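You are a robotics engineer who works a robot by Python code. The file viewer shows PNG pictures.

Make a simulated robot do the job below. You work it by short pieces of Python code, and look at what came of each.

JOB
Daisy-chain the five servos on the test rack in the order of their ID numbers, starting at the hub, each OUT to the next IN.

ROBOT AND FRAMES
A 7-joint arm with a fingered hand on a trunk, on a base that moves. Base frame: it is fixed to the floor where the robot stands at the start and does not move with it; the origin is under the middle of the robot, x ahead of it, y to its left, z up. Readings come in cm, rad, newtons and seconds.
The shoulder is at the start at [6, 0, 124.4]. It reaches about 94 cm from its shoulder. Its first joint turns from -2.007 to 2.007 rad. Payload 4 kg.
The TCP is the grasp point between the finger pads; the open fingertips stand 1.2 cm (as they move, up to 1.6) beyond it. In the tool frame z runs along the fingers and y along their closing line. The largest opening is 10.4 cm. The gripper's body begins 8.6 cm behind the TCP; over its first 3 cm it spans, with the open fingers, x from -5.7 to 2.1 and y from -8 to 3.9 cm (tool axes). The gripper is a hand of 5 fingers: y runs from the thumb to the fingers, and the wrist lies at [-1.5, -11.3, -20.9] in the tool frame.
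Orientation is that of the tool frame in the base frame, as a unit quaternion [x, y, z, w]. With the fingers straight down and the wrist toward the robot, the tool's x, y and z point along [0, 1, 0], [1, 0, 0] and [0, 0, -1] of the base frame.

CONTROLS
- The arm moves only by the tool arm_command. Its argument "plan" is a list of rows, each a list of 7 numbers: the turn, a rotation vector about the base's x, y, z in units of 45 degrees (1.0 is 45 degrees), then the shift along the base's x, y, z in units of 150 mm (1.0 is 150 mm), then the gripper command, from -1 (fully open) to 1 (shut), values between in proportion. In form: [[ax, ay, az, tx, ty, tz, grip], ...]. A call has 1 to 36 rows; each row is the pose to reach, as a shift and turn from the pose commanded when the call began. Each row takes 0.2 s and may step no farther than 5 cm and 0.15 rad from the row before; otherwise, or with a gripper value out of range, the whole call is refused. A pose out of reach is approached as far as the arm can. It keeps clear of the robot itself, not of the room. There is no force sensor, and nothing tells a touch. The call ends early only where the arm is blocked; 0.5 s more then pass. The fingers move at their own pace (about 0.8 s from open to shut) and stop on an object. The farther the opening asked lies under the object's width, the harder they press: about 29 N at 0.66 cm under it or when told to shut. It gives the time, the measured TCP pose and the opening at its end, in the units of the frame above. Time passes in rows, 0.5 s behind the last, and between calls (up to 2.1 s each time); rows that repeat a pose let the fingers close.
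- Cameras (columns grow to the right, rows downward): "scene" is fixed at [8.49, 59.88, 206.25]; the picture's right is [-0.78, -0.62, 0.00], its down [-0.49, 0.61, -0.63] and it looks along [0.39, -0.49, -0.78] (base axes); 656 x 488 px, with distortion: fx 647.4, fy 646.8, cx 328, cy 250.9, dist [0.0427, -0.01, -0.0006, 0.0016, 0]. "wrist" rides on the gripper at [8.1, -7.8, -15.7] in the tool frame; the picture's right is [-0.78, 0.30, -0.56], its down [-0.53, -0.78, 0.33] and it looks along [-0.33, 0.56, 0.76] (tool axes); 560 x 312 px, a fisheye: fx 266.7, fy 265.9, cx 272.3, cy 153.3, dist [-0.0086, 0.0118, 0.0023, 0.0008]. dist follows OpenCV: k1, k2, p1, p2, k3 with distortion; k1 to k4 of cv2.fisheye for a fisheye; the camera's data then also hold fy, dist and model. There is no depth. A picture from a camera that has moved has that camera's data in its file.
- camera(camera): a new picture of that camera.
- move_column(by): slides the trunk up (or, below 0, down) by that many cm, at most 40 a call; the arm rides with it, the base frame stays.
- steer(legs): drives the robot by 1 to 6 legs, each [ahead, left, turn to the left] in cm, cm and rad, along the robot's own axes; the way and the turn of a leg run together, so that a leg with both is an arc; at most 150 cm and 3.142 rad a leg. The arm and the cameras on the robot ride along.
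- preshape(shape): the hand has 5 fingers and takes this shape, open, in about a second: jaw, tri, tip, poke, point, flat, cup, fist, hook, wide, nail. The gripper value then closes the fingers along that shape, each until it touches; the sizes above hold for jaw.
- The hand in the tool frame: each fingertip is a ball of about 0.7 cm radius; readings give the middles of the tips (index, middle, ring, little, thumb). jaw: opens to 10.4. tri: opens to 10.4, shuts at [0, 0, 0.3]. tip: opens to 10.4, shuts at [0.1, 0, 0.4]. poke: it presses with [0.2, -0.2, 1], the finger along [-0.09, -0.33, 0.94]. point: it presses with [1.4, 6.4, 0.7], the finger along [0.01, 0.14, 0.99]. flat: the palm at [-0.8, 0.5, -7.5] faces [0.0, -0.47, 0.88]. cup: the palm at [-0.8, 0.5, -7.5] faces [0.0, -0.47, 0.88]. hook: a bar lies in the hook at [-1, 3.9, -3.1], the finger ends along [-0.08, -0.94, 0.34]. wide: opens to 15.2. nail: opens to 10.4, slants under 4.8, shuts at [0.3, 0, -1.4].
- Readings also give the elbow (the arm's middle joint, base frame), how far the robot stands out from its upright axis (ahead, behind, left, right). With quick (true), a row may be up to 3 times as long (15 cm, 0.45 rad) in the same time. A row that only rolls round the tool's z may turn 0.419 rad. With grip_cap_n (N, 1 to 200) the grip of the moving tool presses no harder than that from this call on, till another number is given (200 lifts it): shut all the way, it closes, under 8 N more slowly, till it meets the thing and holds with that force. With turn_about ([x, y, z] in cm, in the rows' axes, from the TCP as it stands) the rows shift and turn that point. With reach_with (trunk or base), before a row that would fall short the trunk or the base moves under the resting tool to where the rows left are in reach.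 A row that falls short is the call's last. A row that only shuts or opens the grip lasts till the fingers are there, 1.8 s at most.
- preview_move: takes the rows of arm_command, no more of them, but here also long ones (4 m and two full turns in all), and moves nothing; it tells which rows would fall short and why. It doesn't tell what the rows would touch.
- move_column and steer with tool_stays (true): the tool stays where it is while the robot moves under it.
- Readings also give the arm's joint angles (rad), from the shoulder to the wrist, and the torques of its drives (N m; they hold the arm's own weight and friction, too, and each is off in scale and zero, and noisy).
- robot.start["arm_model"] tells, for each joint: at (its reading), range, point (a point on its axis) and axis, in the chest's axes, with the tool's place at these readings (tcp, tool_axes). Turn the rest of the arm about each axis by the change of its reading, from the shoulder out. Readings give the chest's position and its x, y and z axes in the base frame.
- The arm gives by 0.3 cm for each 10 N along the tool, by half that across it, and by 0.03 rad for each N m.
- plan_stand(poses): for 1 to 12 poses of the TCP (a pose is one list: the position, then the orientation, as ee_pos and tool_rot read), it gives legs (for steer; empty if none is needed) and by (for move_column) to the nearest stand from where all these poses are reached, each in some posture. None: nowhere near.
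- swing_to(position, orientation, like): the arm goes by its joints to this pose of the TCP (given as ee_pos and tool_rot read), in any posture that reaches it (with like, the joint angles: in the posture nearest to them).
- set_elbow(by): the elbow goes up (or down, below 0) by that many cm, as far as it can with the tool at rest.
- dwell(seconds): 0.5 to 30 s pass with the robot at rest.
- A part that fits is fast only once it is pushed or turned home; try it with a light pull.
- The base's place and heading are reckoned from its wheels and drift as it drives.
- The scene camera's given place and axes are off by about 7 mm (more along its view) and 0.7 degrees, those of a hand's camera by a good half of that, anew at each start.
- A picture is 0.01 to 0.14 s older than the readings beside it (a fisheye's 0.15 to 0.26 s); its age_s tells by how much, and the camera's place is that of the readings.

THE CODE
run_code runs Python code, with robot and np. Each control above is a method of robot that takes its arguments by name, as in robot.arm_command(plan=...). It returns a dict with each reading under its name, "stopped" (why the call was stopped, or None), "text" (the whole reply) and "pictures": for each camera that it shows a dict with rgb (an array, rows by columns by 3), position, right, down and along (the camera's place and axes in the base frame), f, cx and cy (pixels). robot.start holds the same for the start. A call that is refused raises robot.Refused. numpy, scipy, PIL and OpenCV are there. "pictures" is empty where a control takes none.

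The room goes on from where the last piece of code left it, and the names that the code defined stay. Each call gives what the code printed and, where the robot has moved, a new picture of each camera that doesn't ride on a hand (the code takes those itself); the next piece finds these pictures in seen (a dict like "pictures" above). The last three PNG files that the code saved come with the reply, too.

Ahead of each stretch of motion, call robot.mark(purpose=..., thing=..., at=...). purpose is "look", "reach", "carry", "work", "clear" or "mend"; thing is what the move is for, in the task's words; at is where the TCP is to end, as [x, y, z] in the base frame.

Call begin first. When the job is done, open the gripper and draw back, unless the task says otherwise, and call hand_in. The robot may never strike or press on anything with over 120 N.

Request:
begin()

```text
The code runs in /workdir/runs/start0.
clock: 0.0
ee_pos: [33.64, -31.08, 110.62]
tool_rot: [0.706, 0.708, 0.0, 0.0]
gripper_width: 10.36
shape: jaw
fingertips: [[0.66, 5.86, 0.3], [-1.14, 5.89, 0.41], [-2.8, 5.89, 0.01], [-4.25, 5.69, -1.89], [0.0, -5.9, 0.23]]
joint angles: [0.911, 0.37, -0.227, 2.026, 1.079, 0.757, -1.932]
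joint torques: [-0.36, -12.64, -1.01, -6.52, 0.63, 0.49, -0.04]
elbow: [13.85, -9.92, 157.23]
trunk travel left (down, up): [-82.4, 16.6]
robot x, y, heading: [0.15, -0.17, -0.0]
stands out: [41.3, 27.6, 27.6, 38.2]
chest position: [0.15, -0.18, 124.4]
chest axes: [[1.0, 0.0, -0.0007], [0.0, 1.0, 0.0004], [0.0007, -0.0004, 1.0]]
at 0 s; pictures: scene
```

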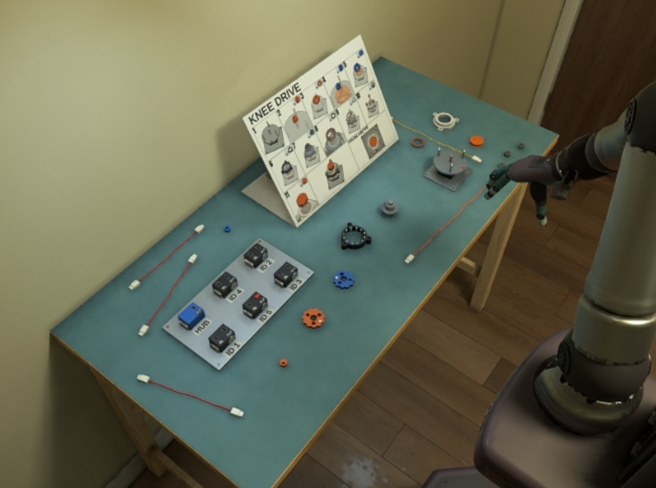

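```python
import numpy as np, cv2, json
from PIL import Image
s=robot.start
print(s.keys())
print({k:v for k,v in s.items() if k not in('pictures','text')})
P=s['pictures']['scene']
print({k:v for k,v in P.items() if k!='rgb'})
im=Image.fromarray(P['rgb'])
im.resize((1968,1464),Image.LANCZOS).save('s0.png')
im.crop((110,210,340,430)).resize((1380,1320),Image.LANCZOS).save('s1.png')
w=robot.camera(camera='wrist')
W=w['pictures']['wrist']
print({k:v for k,v in W.items() if k!='rgb'})
Image.fromarray(W['rgb']).resize((1680,936),Image.LANCZOS).save('w0.png')
```

```text
dict_keys(['stopped', 'text', 'clock', 'ee_pos', 'tool_rot', 'gripper_width', 'shape', 'fingertips', 'joint angles', 'joint torques', 'elbow', 'trunk travel left (down, up)', 'robot x, y, heading', 'stands out', 'chest position', 'chest axes', 'pictures', 'arm_model'])
{'stopped': None, 'clock': 0.0, 'ee_pos': [33.64, -31.08, 110.62], 'tool_rot': [0.706, 0.708, 0.0, 0.0], 'gripper_width': 10.36, 'shape': 'jaw', 'fingertips': [[0.66, 5.86, 0.3], [-1.14, 5.89, 0.41], [-2.8, 5.89, 0.01], [-4.25, 5.69, -1.89], [0.0, -5.9, 0.23]], 'joint angles': [0.911, 0.37, -0.227, 2.026, 1.079, 0.757, -1.932], 'joint torques': [-0.36, -12.64, -1.01, -6.52, 0.63, 0.49, -0.04], 'elbow': [13.85, -9.92, 157.23], 'trunk travel left (down, up)': [-82.4, 16.6], 'robot x, y, heading': [0.15, -0.17, -0.0], 'stands out': [41.3, 27.6, 27.6, 38.2], 'chest position': [0.15, -0.18, 124.4], 'chest axes': [[1.0, 0.0, -0.0007], [0.0, 1.0, 0.0004], [0.0007, -0.0004, 1.0]], 'arm_model': {'at': [0.91141, 0.36914, -0.22689, 2.02668, 1.07792, 0.758, -1.93225], 'range': [[-1.95477, 1.95477], [-0.31416, 2.70526], [-2.56563, 2.56563], [0.03491, 2.6529], [-2.86234, 2.86234], [-2.00713, 2.00713], [-3.00197, 3.00197]], 'point': [[5.92, 0.04, -9.98], [5.92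, 0.05, 0.02], [8.23, -2.94, 9.81], [13.64, -9.92, 32.67], [16.36, -17.13, 24.54], [22.15, -32.44, 7.26], [26.37, -32.44, 1.67]], 'axis': [[0.0007, -0.0004, -1.0], [0.7903, 0.6127, 0.0003], [0.2205, -0.2849, 0.9329], [0.8987, 0.4311, -0.0808], [0.2434, -0.6433, -0.7259], [0.7467, -0.3534, 0.5635], [0.6024, -0.0002, -0.7982]], 'slides': [False, False, False, False, False, False, False], 'tcp': [33.51, -30.94, -13.66], 'tool_axes': [[0.0, 1.0, -0.0003], [1.0, 0.0, 0.0007], [0.0007, -0.0003, -1.0]]}}
{'position': array([  8.49,  59.88, 206.25]), 'right': array([-0.7815, -0.6239,  0.    ]), 'down': array([-0.4859,  0.6085, -0.6274]), 'along': array([ 0.3915, -0.4903, -0.7787]), 'f': 647.4, 'cx': 328.0, 'cy': 250.9, 'fy': 646.8, 'dist': array([ 0.0427, -0.01  , -0.0006,  0.0016,  0.    ]), 'model': 'radial', 'age_s': 0.016}
{'position': array([ 25.97, -23.  , 126.37]), 'right': array([ 0.2964, -0.777 ,  0.5553]), 'down': array([-0.777 , -0.5343, -0.3327]), 'along': array([ 0.5552, -0.3328, -0.7621]), 'f': 266.7, 'cx': 272.3, 'cy': 153.3, 'fy': 265.9, 'dist': array([-0.0086,  0.0118,  0.0023,  0.0008]), 'model': 'fisheye', 'age_s': 0.176}
at 0 s; pictures: s0.png, s1.png, w0.png
```

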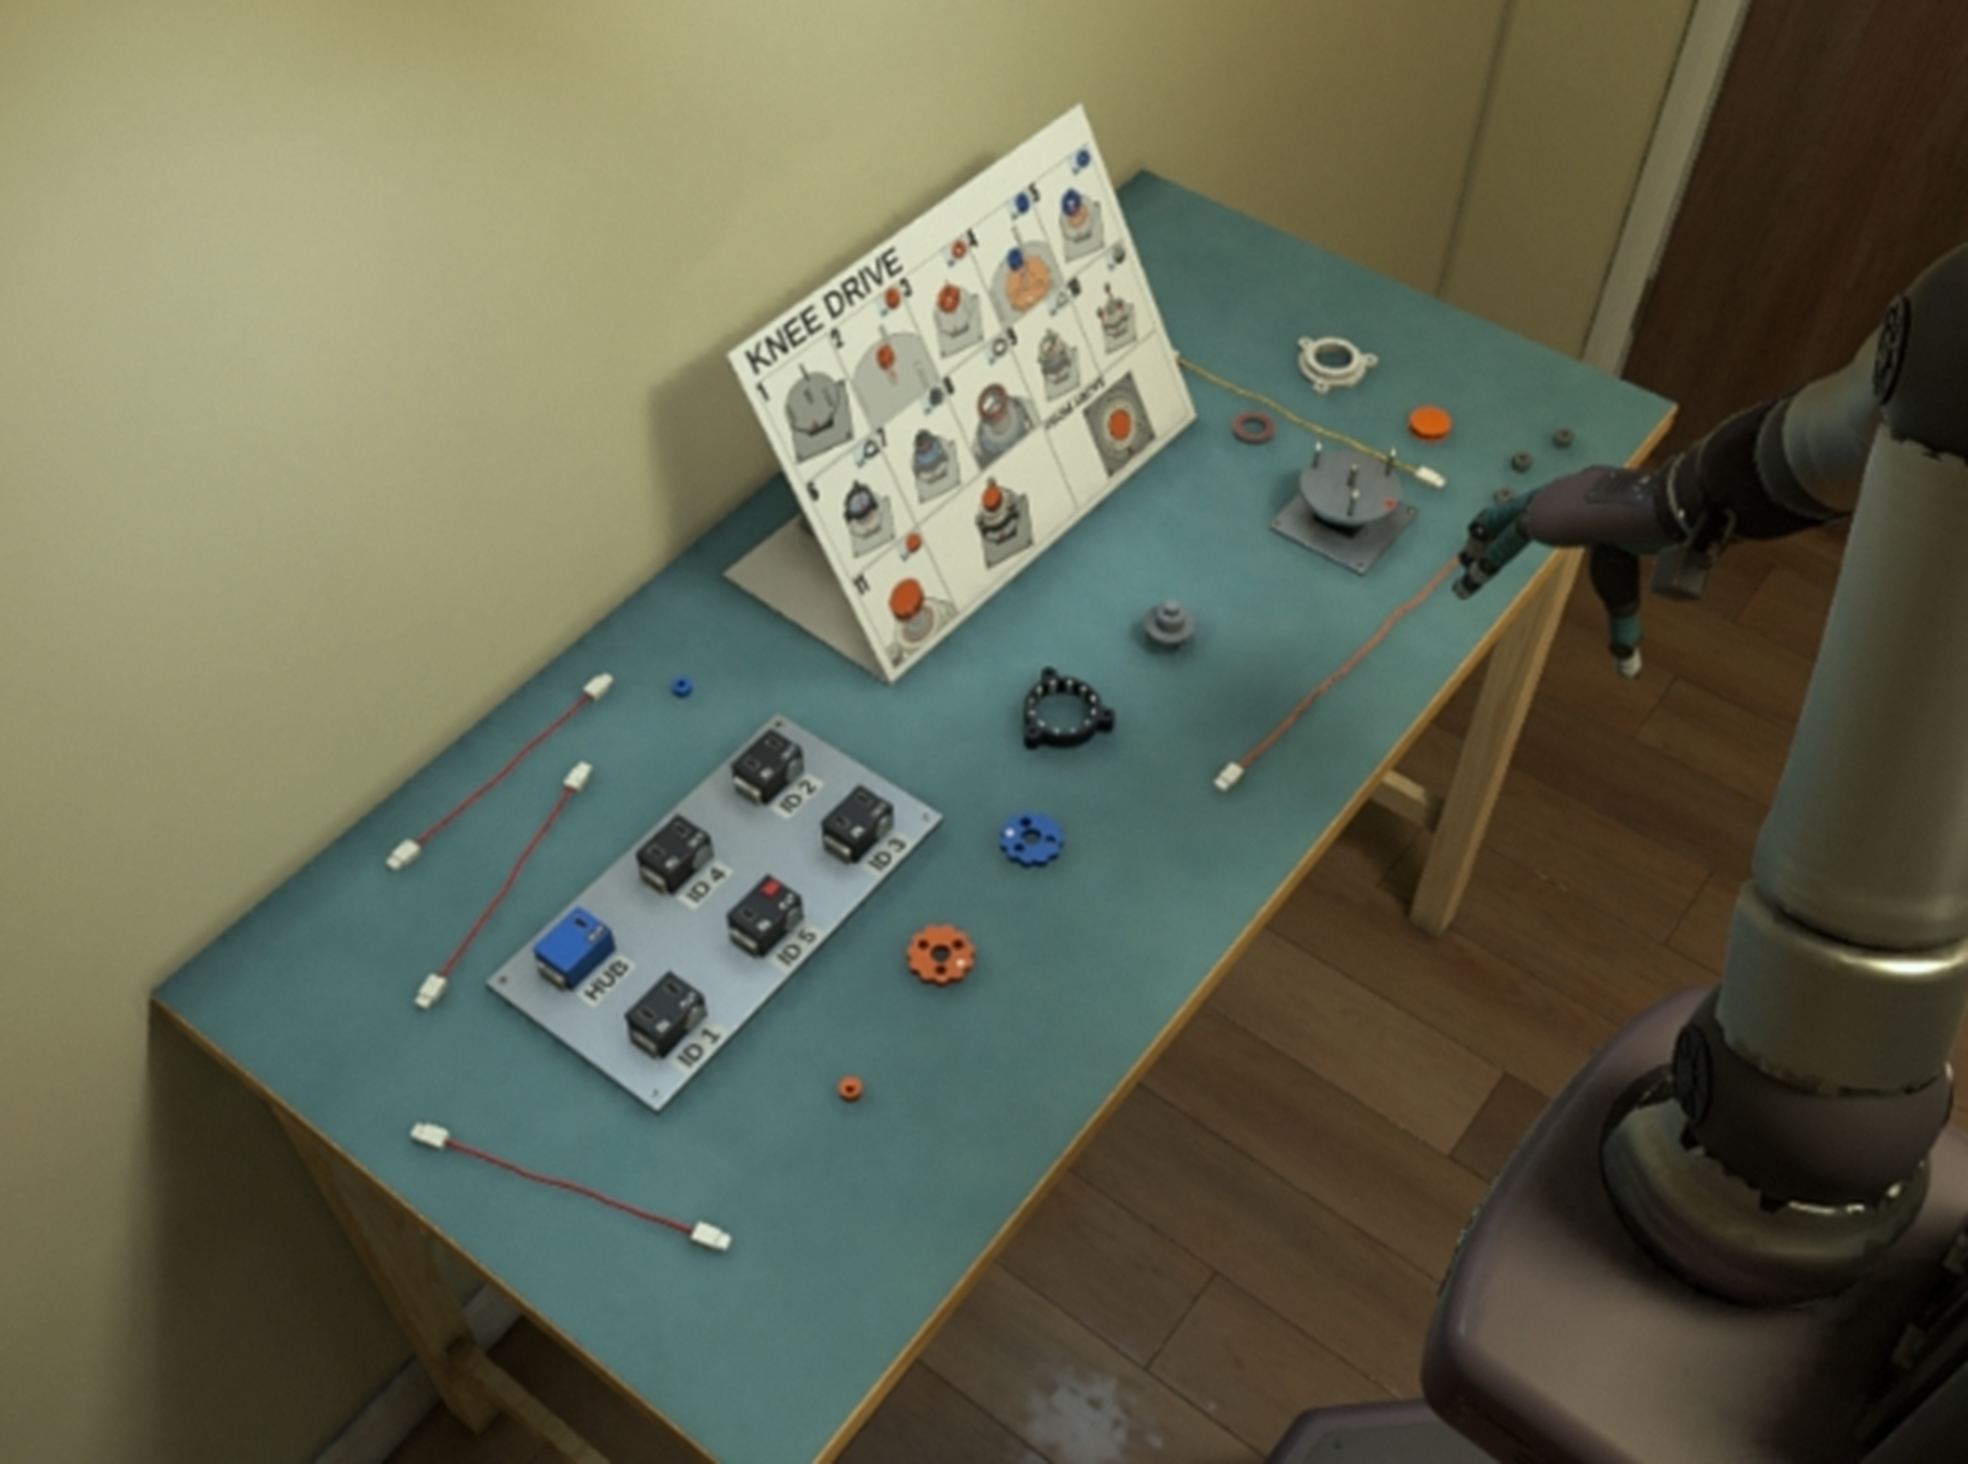

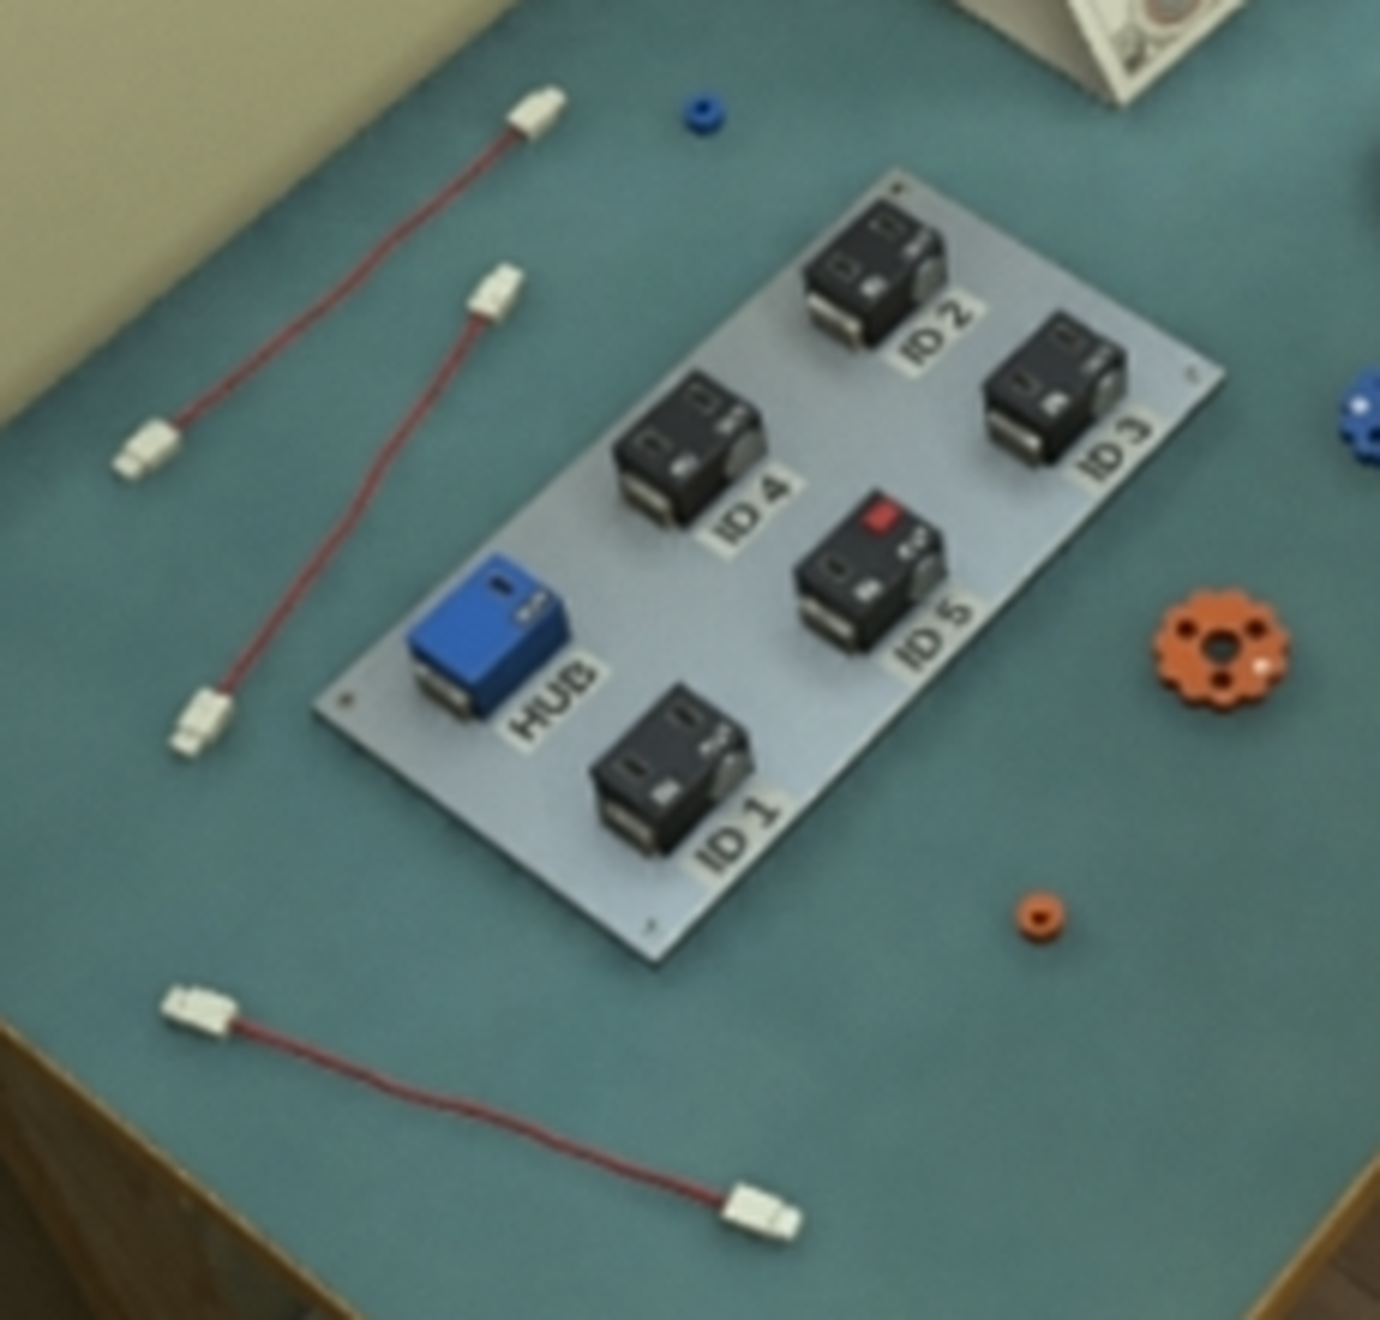

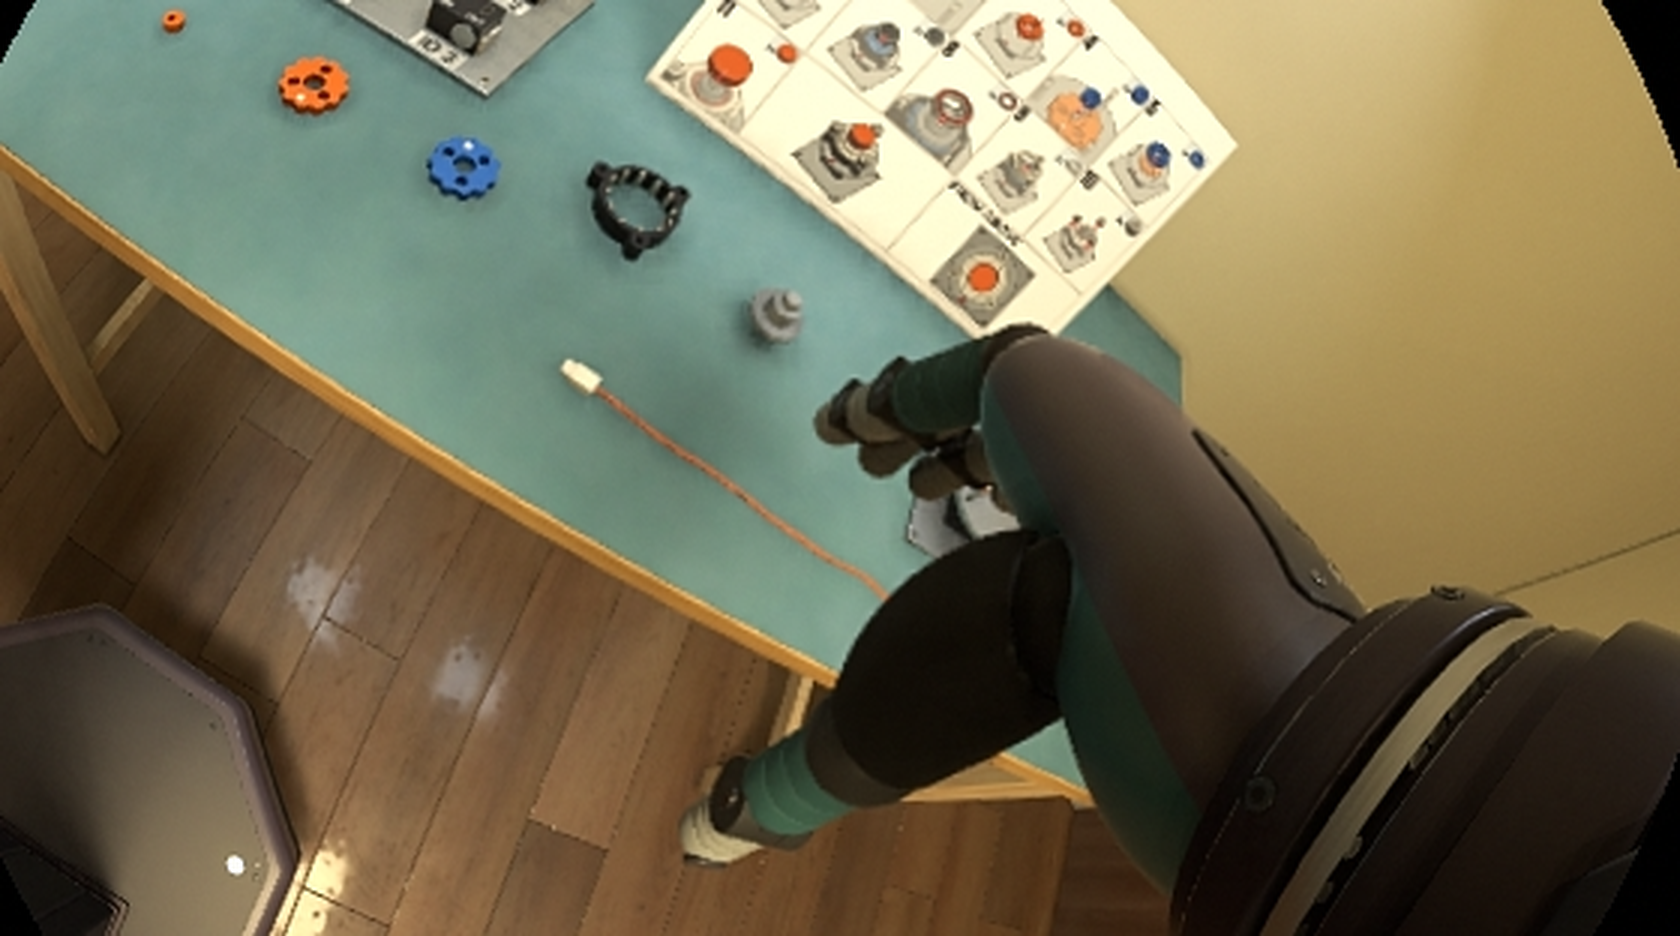

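```python
from scipy.spatial.transform import Rotation as Rot
from scipy.optimize import least_squares
def Kof(P): return np.array([[P['f'],0,P['cx']],[0,P['fy'],P['cy']],[0,0,1.]])
def Rof(P):
    R=np.array([P['right'],P['down'],P['along']]).T
    u,_,vt=np.linalg.svd(R); return u@vt
def ray(P,uv):
    uv=np.array(uv,float).reshape(-1,1,2)
    if P['model']=='fisheye': n=cv2.fisheye.undistortPoints(uv,Kof(P),np.array(P['dist'],float))
    else: n=cv2.undistortPoints(uv,Kof(P),np.array(P['dist'],float))
    n=n.reshape(-1,2); d=np.c_[n,np.ones(len(n))]@Rof(P).T
    return d/np.linalg.norm(d,axis=1)[:,None]
def proj(P,X):
    X=np.array(X,float).reshape(-1,3); c=(X-P['position'])@Rof(P)
    if P['model']=='fisheye':
        r=np.hypot(c[:,0],c[:,1]); th=np.arctan2(r,c[:,2]); k=P['dist']
        td=th*(1+k[0]*th**2+k[1]*th**4+k[2]*th**6+k[3]*th**8); s=td/np.maximum(r,1e-9)
        return np.c_[P['f']*c[:,0]*s+P['cx'],P['fy']*c[:,1]*s+P['cy']]
    return cv2.projectPoints(c,np.zeros(3),np.zeros(3),Kof(P),np.array(P['dist'],float))[0].reshape(-1,2)
def onz(P,uv,z):
    d=ray(P,uv); t=(z-P['position'][2])/d[:,2]; return P['position']+d*t[:,None]
def tri(obs):
    A=np.zeros((3,3));b=np.zeros(3)
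    for P,uv in obs:
        d=ray(P,uv)[0];M=np.eye(3)-np.outer(d,d);A+=M;b+=M@P['position']
    X=np.linalg.solve(A,b)
    return X,[np.round(proj(P,X)[0]-uv,1) for P,uv in obs]
def u3(x,y,k=3,ox=0,oy=0): return np.array([(x+.5)/k-.5+ox,(y+.5)/k-.5+oy])
S0=P;W0=W
pairs={'or small':((850,1087),(173,20)),'or gear':((940,953),(314,83)),'blue gear':((1031,838),(464,165)),'plug':((1229,776),(581,376)),'plate corner':((942,818),(487,96)),'sign corner':((891,682),(646,79)),'sign top':((1081,104),(1237,146)),'table corner':((1143,171),(1182,357))}
for k,(a,b) in pairs.items():
    print(k,*tri([(S0,u3(*a)),(W0,u3(*b))]))
a=[robot.camera(camera='scene')['pictures']['scene']['rgb'].astype(float) for i in range(12)]
print(np.std(a,axis=0).mean())
Sm=np.mean(a,0)
im=Image.fromarray(Sm.astype(np.uint8))
im.crop((165,230,320,375)).resize((1550,1450),Image.BICUBIC).save('s1.png')
im.crop((380,100,540,280)).resize((1280,1440),Image.BICUBIC).save('s2.png')
```

```text
or small [56.54990085 13.81548427 85.9995238 ] [array([2.7, 4.3]), array([ 3.9, -3.5])]
or gear [58.6242785   1.54604978 86.18434734] [array([2.3, 4.2]), array([ 4.2, -3.4])]
blue gear [ 59.83375079 -10.7125475   86.28508354] [array([1.8, 4.1]), array([ 4.3, -3.1])]
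plug [ 51.32072153 -24.87889579  86.78011107] [array([1.8, 3.6]), array([ 4.1, -3.4])]
plate corner [66.47687991 -8.03303039 85.93710908] [array([1.6, 4.4]), array([ 4.4, -2.8])]
sign corner [ 78.48922253 -15.87689248  85.79149982] [array([0.9, 5.4]), array([ 5.1, -2.4])]
sign top [ 94.08739677 -59.04412767 110.82397236] [array([-3.3,  4.9]), array([4.9, 1.1])]
table corner [105.87364668 -87.334642    83.86081453] [array([-2.8,  4.3]), array([3.6, 0.9])]
0.7206439320848664
at 0 s; pictures: s1.png, s2.png
```

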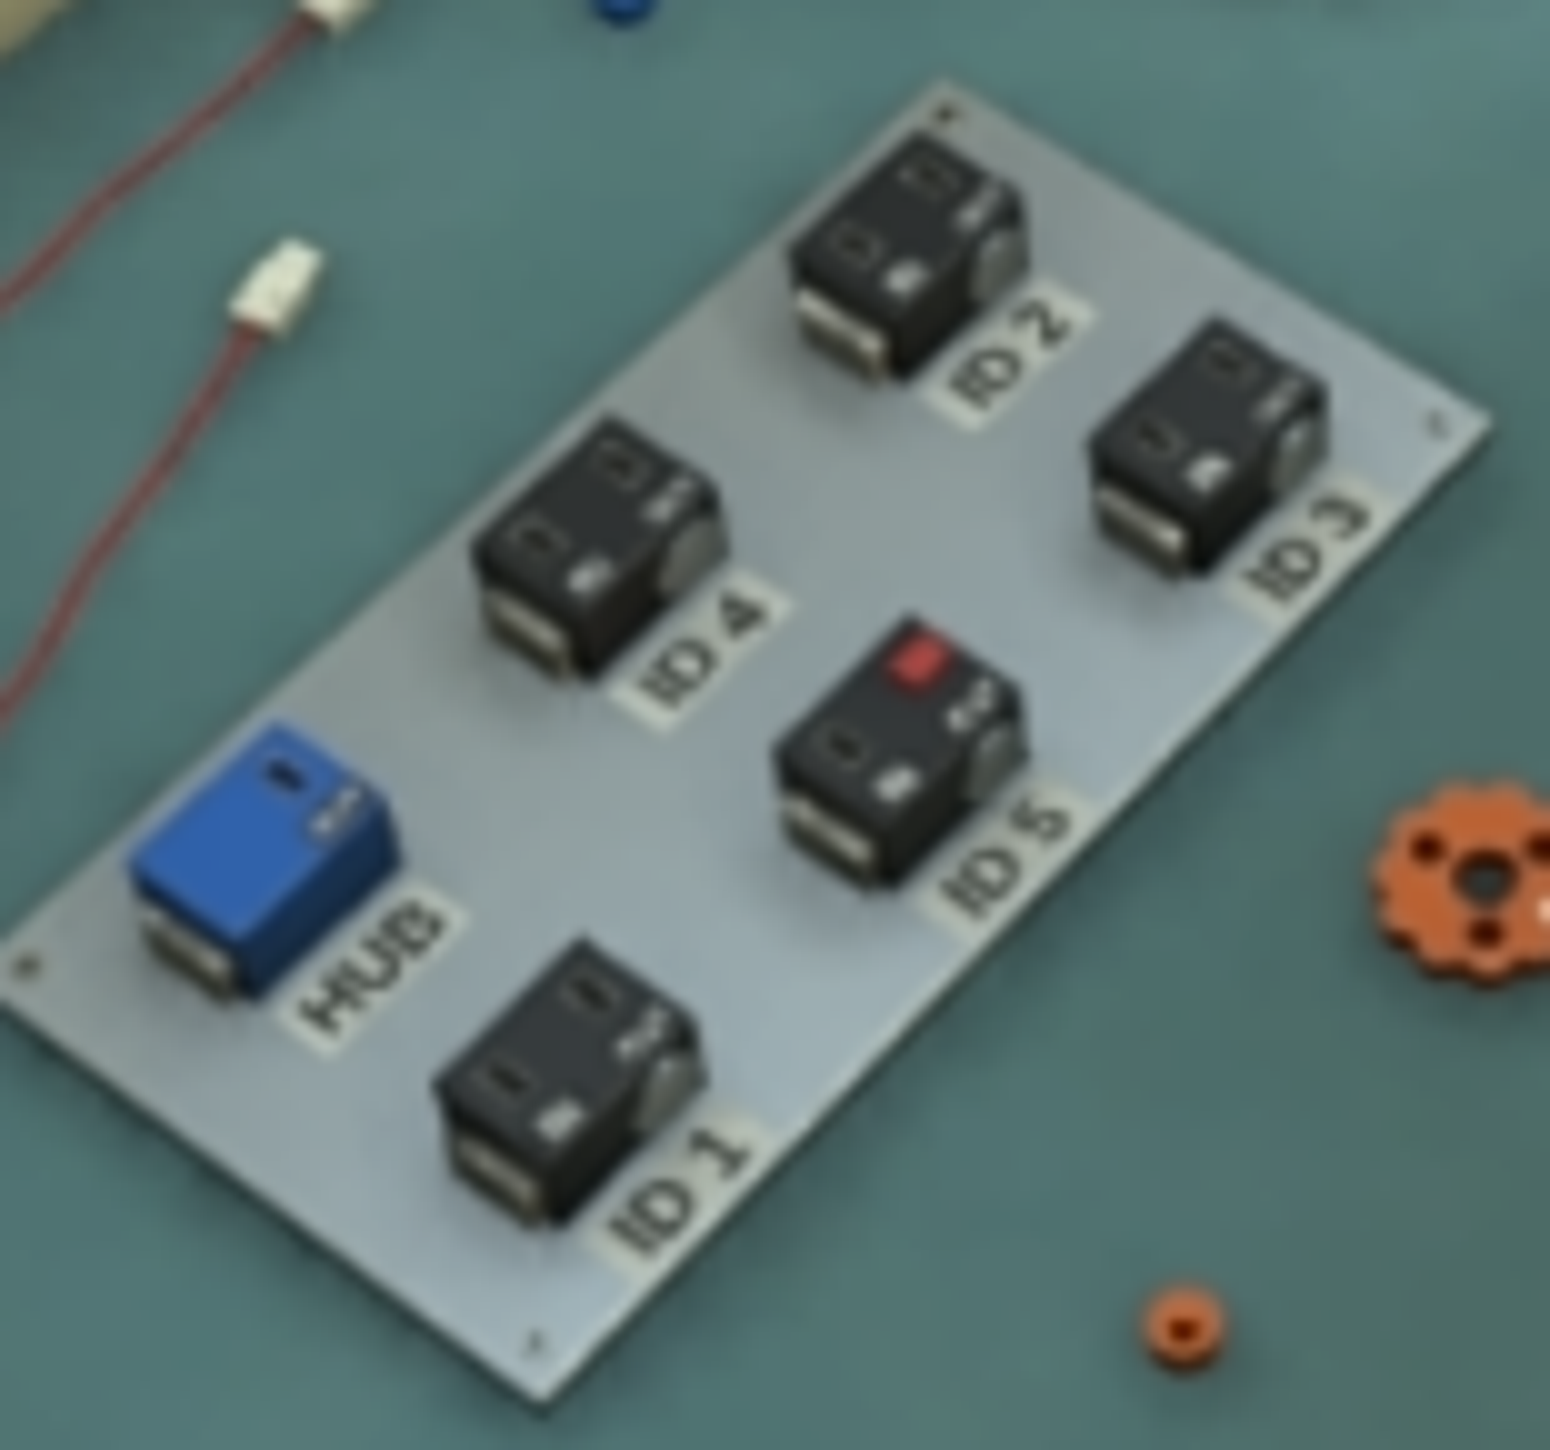

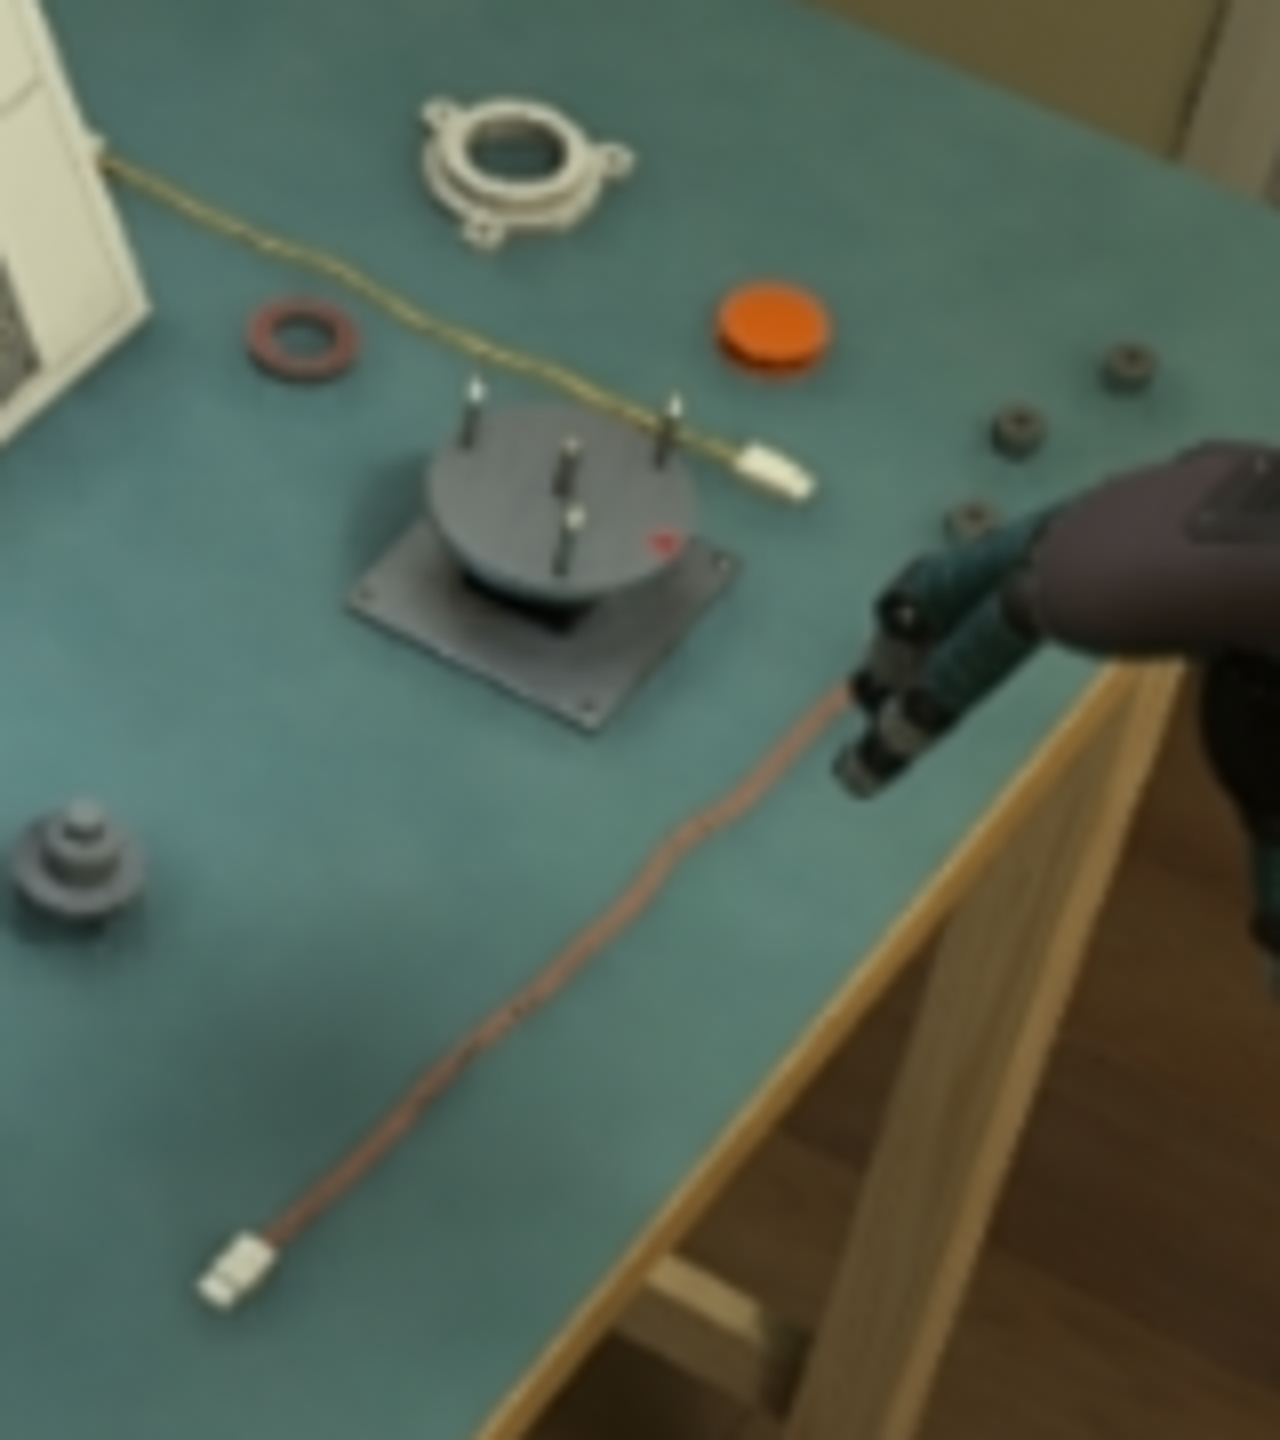

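```python
np.set_printoptions(precision=2,suppress=True,linewidth=160)
ZT=85.5
def s10(x,y): return u3(x,y,10,165,230)
socks={'hubO':(285,775),'1I':(505,1078),'1O':(590,993),'2I':(855,244),'2O':(928,175),'3I':(1155,436),'3O':(1228,360),'4I':(537,541),'4O':(620,463),'5I':(843,745),'5O':(920,660)}
for k,v in socks.items(): print(k,onz(S0,s10(*v),ZT+3.6))
for v in [(948,80),(1493,418),(543,1405),(-8,985)]: print('plate',onz(S0,s10(*v),ZT+.4))
for v in [(583,935),(435,1083),(545,1170),(698,1022)]: print('ID1 top',onz(S0,s10(*v),ZT+3.6))
print('ID1 base',onz(S0,s10(555,1225),ZT+.4))
def s6(x,y): return u3(x,y,6,110,210)
pl={'A1':((562,95),(515,130)),'A2':((118,470),(176,430)),'B1':((513,268),(480,316)),'B2':((181,750),(220,694)),'C1':((165,998),(235,1022)),'C2':((802,1227),(726,1200))}
for k,(a,b) in pl.items():
    A=onz(S0,s6(*a),ZT+.5)[0];B=onz(S0,s6(*b),ZT+.5)[0];print(k,A,B,np.linalg.norm(A-B))
def s8(x,y): return u3(x,y,8,380,100)
for k,v in {'Or tip':(208,1298),'Or back':(265,1242),'Or far':(850,690),'Y tip':(812,490),'Y back':(742,455),'Y far':(100,155),'white ring':(515,165),'red ring':(303,340),'jig':(545,590),'cap':(773,330),'shaft':(78,880),'signR':(150,312)}.items(): print(k,onz(S0,s8(*v),ZT+.5))
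for v in [(152,996),(1143,171),(1676,406),(820,1463),(720,1463),(725,573),(891,682),(681,687),(1065,715)]: print(v,onz(S0,u3(*v),ZT))
# top-down mosaic
xs=np.arange(110,35,-.1);ys=np.arange(60,-90,-.1)
G=np.stack(np.meshgrid(xs,ys,indexing='ij'),-1);G=np.concatenate([G,np.full(G.shape[:2]+(1,),ZT+.3)],-1)
uv=proj(S0,G.reshape(-1,3)).reshape(G.shape[0],G.shape[1],2).astype(np.float32)
top=cv2.remap(Sm.astype(np.uint8),uv[...,0],uv[...,1],cv2.INTER_CUBIC)
for x in range(40,111,10): cv2.line(top,(0,(110-x)*10),(1499,(110-x)*10),(255,255,255),1);cv2.putText(top,str(x),(2,(110-x)*10+12),0,.45,(255,255,0))
for y in range(-80,61,10): cv2.line(top,((60-y)*10,0),((60-y)*10,749),(255,255,255),1);cv2.putText(top,str(y),((60-y)*10+2,745),0,.45,(255,255,0))
Image.fromarray(top).save('top.png')
```

```text
hubO [[80.5  16.63 89.1 ]]
1I [[71.36 19.09 89.1 ]]
1O [[71.43 16.49 89.1 ]]
2I [[80.92 -1.91 89.1 ]]
2O [[81.   -4.49 89.1 ]]
3I [[71.82 -2.06 89.1 ]]
3O [[71.95 -4.74 89.1 ]]
4I [[80.66  8.74 89.1 ]]
4O [[80.74  6.03 89.1 ]]
5I [[71.57  8.51 89.1 ]]
5O [[71.79  5.8  89.1 ]]
plate [[84.61 -8.75 85.9 ]]
plate [[67.75 -9.06 85.9 ]]
plate [[66.87 23.09 85.9 ]]
plate [[83.45 23.23 85.9 ]]
ID1 top [[72.57 15.54 89.1 ]]
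ID1 top [[72.41 20.09 89.1 ]]
ID1 top [[69.14 20.15 89.1 ]]
ID1 top [[69.15 15.58 89.1 ]]
ID1 base [[69.68 19.89 85.9 ]]
A1 [97.97 -2.97 86.  ] [98.1  -0.44 86.  ] 2.53178566643343
A2 [97.52 20.84 86.  ] [97.25 18.22 86.  ] 2.6290555960998048
B1 [92.96  4.65 86.  ] [92.22  7.14 86.  ] 2.597716101088427
B2 [86.18 27.59 86.  ] [86.89 25.14 86.  ] 2.5536417208955977
C1 [79.02 34.52 86.  ] [76.45 33.65 86.  ] 2.710964931641054
C2 [56.16 27.06 86.  ] [58.79 27.93 86.  ] 2.766004351442896
Or tip [[ 52.64 -24.63  86.  ]]
Or back [[ 52.51 -27.43  86.  ]]
Or far [[ 50.57 -58.17  86.  ]]
Y tip [[ 56.28 -65.56  86.  ]]
Y back [[ 58.99 -65.59  86.  ]]
Y far [[ 84.82 -64.91  86.  ]]
white ring [[ 72.99 -73.57  86.  ]]
red ring [[ 73.73 -61.25  86.  ]]
jig [[ 60.71 -56.    86.  ]]
cap [[ 61.39 -71.66  86.  ]]
shaft [[ 65.24 -35.88  86.  ]]
signR [[ 78.67 -59.17  86.  ]]
(152, 996) [[102.14  38.92  85.5 ]]
(1143, 171) [[105.2  -87.71  85.5 ]]
(1676, 406) [[ 45.07 -88.27  85.5 ]]
(820, 1463) [[42.18 33.97 85.5 ]]
(720, 1463) [[46.99 37.79 85.5 ]]
(725, 573) [[ 99.22 -17.81  85.5 ]]
(891, 682) [[ 79.97 -17.25  85.5 ]]
(681, 687) [[93.08 -6.08 85.5 ]]
(1065, 715) [[ 66.64 -23.35  85.5 ]]
at 0 s; pictures: top.png
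```

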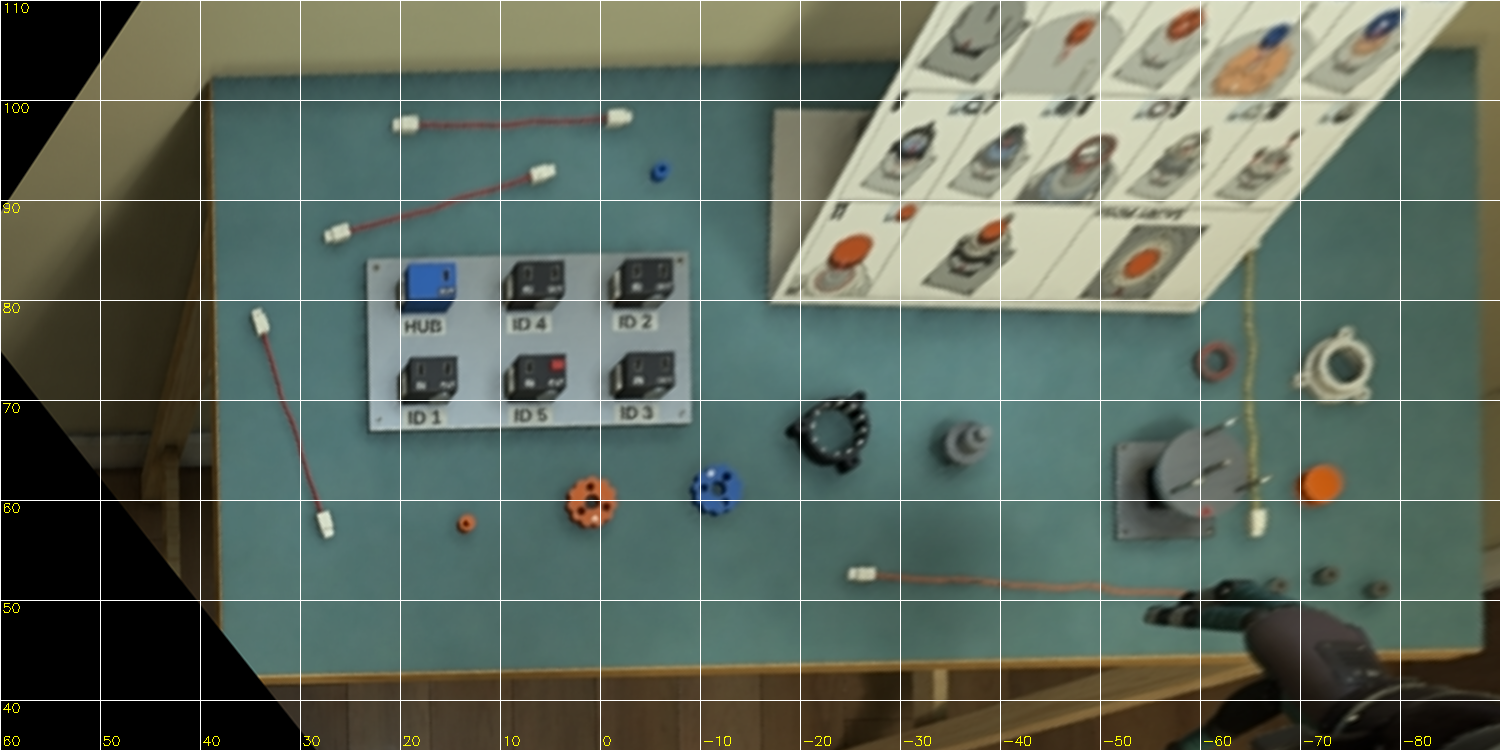

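```python
AM=robot.start['arm_model']
q0=np.array(AM['at']);QR=np.array(AM['range']);PT=np.array(AM['point']);AX=np.array(AM['axis']);AX/=np.linalg.norm(AX,axis=1)[:,None]
TCP0=np.array(AM['tcp']);RT0=np.array(AM['tool_axes']).T
def fk(q,full=False):
    R=np.eye(3);t=np.zeros(3);pts=[];axs=[]
    for i in range(7):
        pts.append(R@PT[i]+t);axs.append(R@AX[i])
        Ri=Rot.from_rotvec(AX[i]*(q[i]-q0[i])).as_matrix()
        t=t+R@(PT[i]-Ri@PT[i]);R=R@Ri
    if full: return R@TCP0+t,R@RT0,np.array(pts),np.array(axs)
    return R@TCP0+t,R@RT0
def ik(p,R,qi,chest,iters=80):
    q=np.array(qi,float);mid=QR.mean(1);hw=(QR[:,1]-QR[:,0])/2
    for it in range(iters):
        pp,RR,pts,axs=fk(q,True)
        e=np.r_[(p-chest-pp)/30,Rot.from_matrix(R@RR.T).as_rotvec()]
        J=np.vstack([np.cross(axs,pp-pts).T/30,axs.T])
        Ji=J.T@np.linalg.inv(J@J.T+1e-3*np.eye(6))
        g=-((q-mid)/hw)**3*.15 if it<iters-10 else np.zeros(7)
        dq=Ji@e+(np.eye(7)-Ji@J)@g
        q=np.clip(q+dq*min(1,.3/max(1e-9,np.abs(dq).max())),QR[:,0]+.03,QR[:,1]-.03)
    pp,RR=fk(q)
    return q,np.linalg.norm(p-chest-pp),Rot.from_matrix(R@RR.T).magnitude()
LAST=robot.start
def show(r):
    print({k:r[k] for k in ['stopped','clock','ee_pos','tool_rot','gripper_width','joint angles','elbow','robot x, y, heading','chest position'] if k in r})
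robot.mark(purpose='reach',thing='red lead for hub to ID 1',at=[66,10,103])
r=robot.preshape(shape='tip');LAST=r
print(r['text'])
W=robot.camera(camera='wrist')['pictures']['wrist']
Image.fromarray(W['rgb']).resize((1680,936),Image.LANCZOS).save('w0.png')
S=robot.camera(camera='scene')['pictures']['scene']
Image.fromarray(S['rgb']).crop((470,120,630,250)).resize((1280,1040),Image.BICUBIC).save('s1.png')
```

```text
clock: 0.9
ee_pos: [33.64, -31.03, 110.58]
tool_rot: [0.706, 0.708, 0.0, -0.001]
gripper_width: 10.32
shape: tip
fingertips: [[-0.03, 5.75, 0.3], [-0.86, -0.37, -4.25], [-2.5, -0.82, -5.05], [-3.58, -0.86, -5.59], [0.0, -5.9, 0.23]]
joint angles: [0.911, 0.37, -0.227, 2.028, 1.079, 0.757, -1.932]
joint torques: [-0.57, -13.39, -0.78, -6.11, 0.54, 0.48, -0.04]
elbow: [14.06, -10.04, 157.03]
trunk travel left (down, up): [-82.4, 16.6]
robot x, y, heading: [0.15, -0.17, -0.0]
stands out: [40.4, 27.6, 27.6, 38.1]
chest position: [0.15, -0.18, 124.4]
chest axes: [[1.0, 0.0, -0.0006], [0.0, 1.0, 0.0004], [0.0006, -0.0004, 1.0]]
at 1 s; pictures: scene, w0.png, s1.png
```

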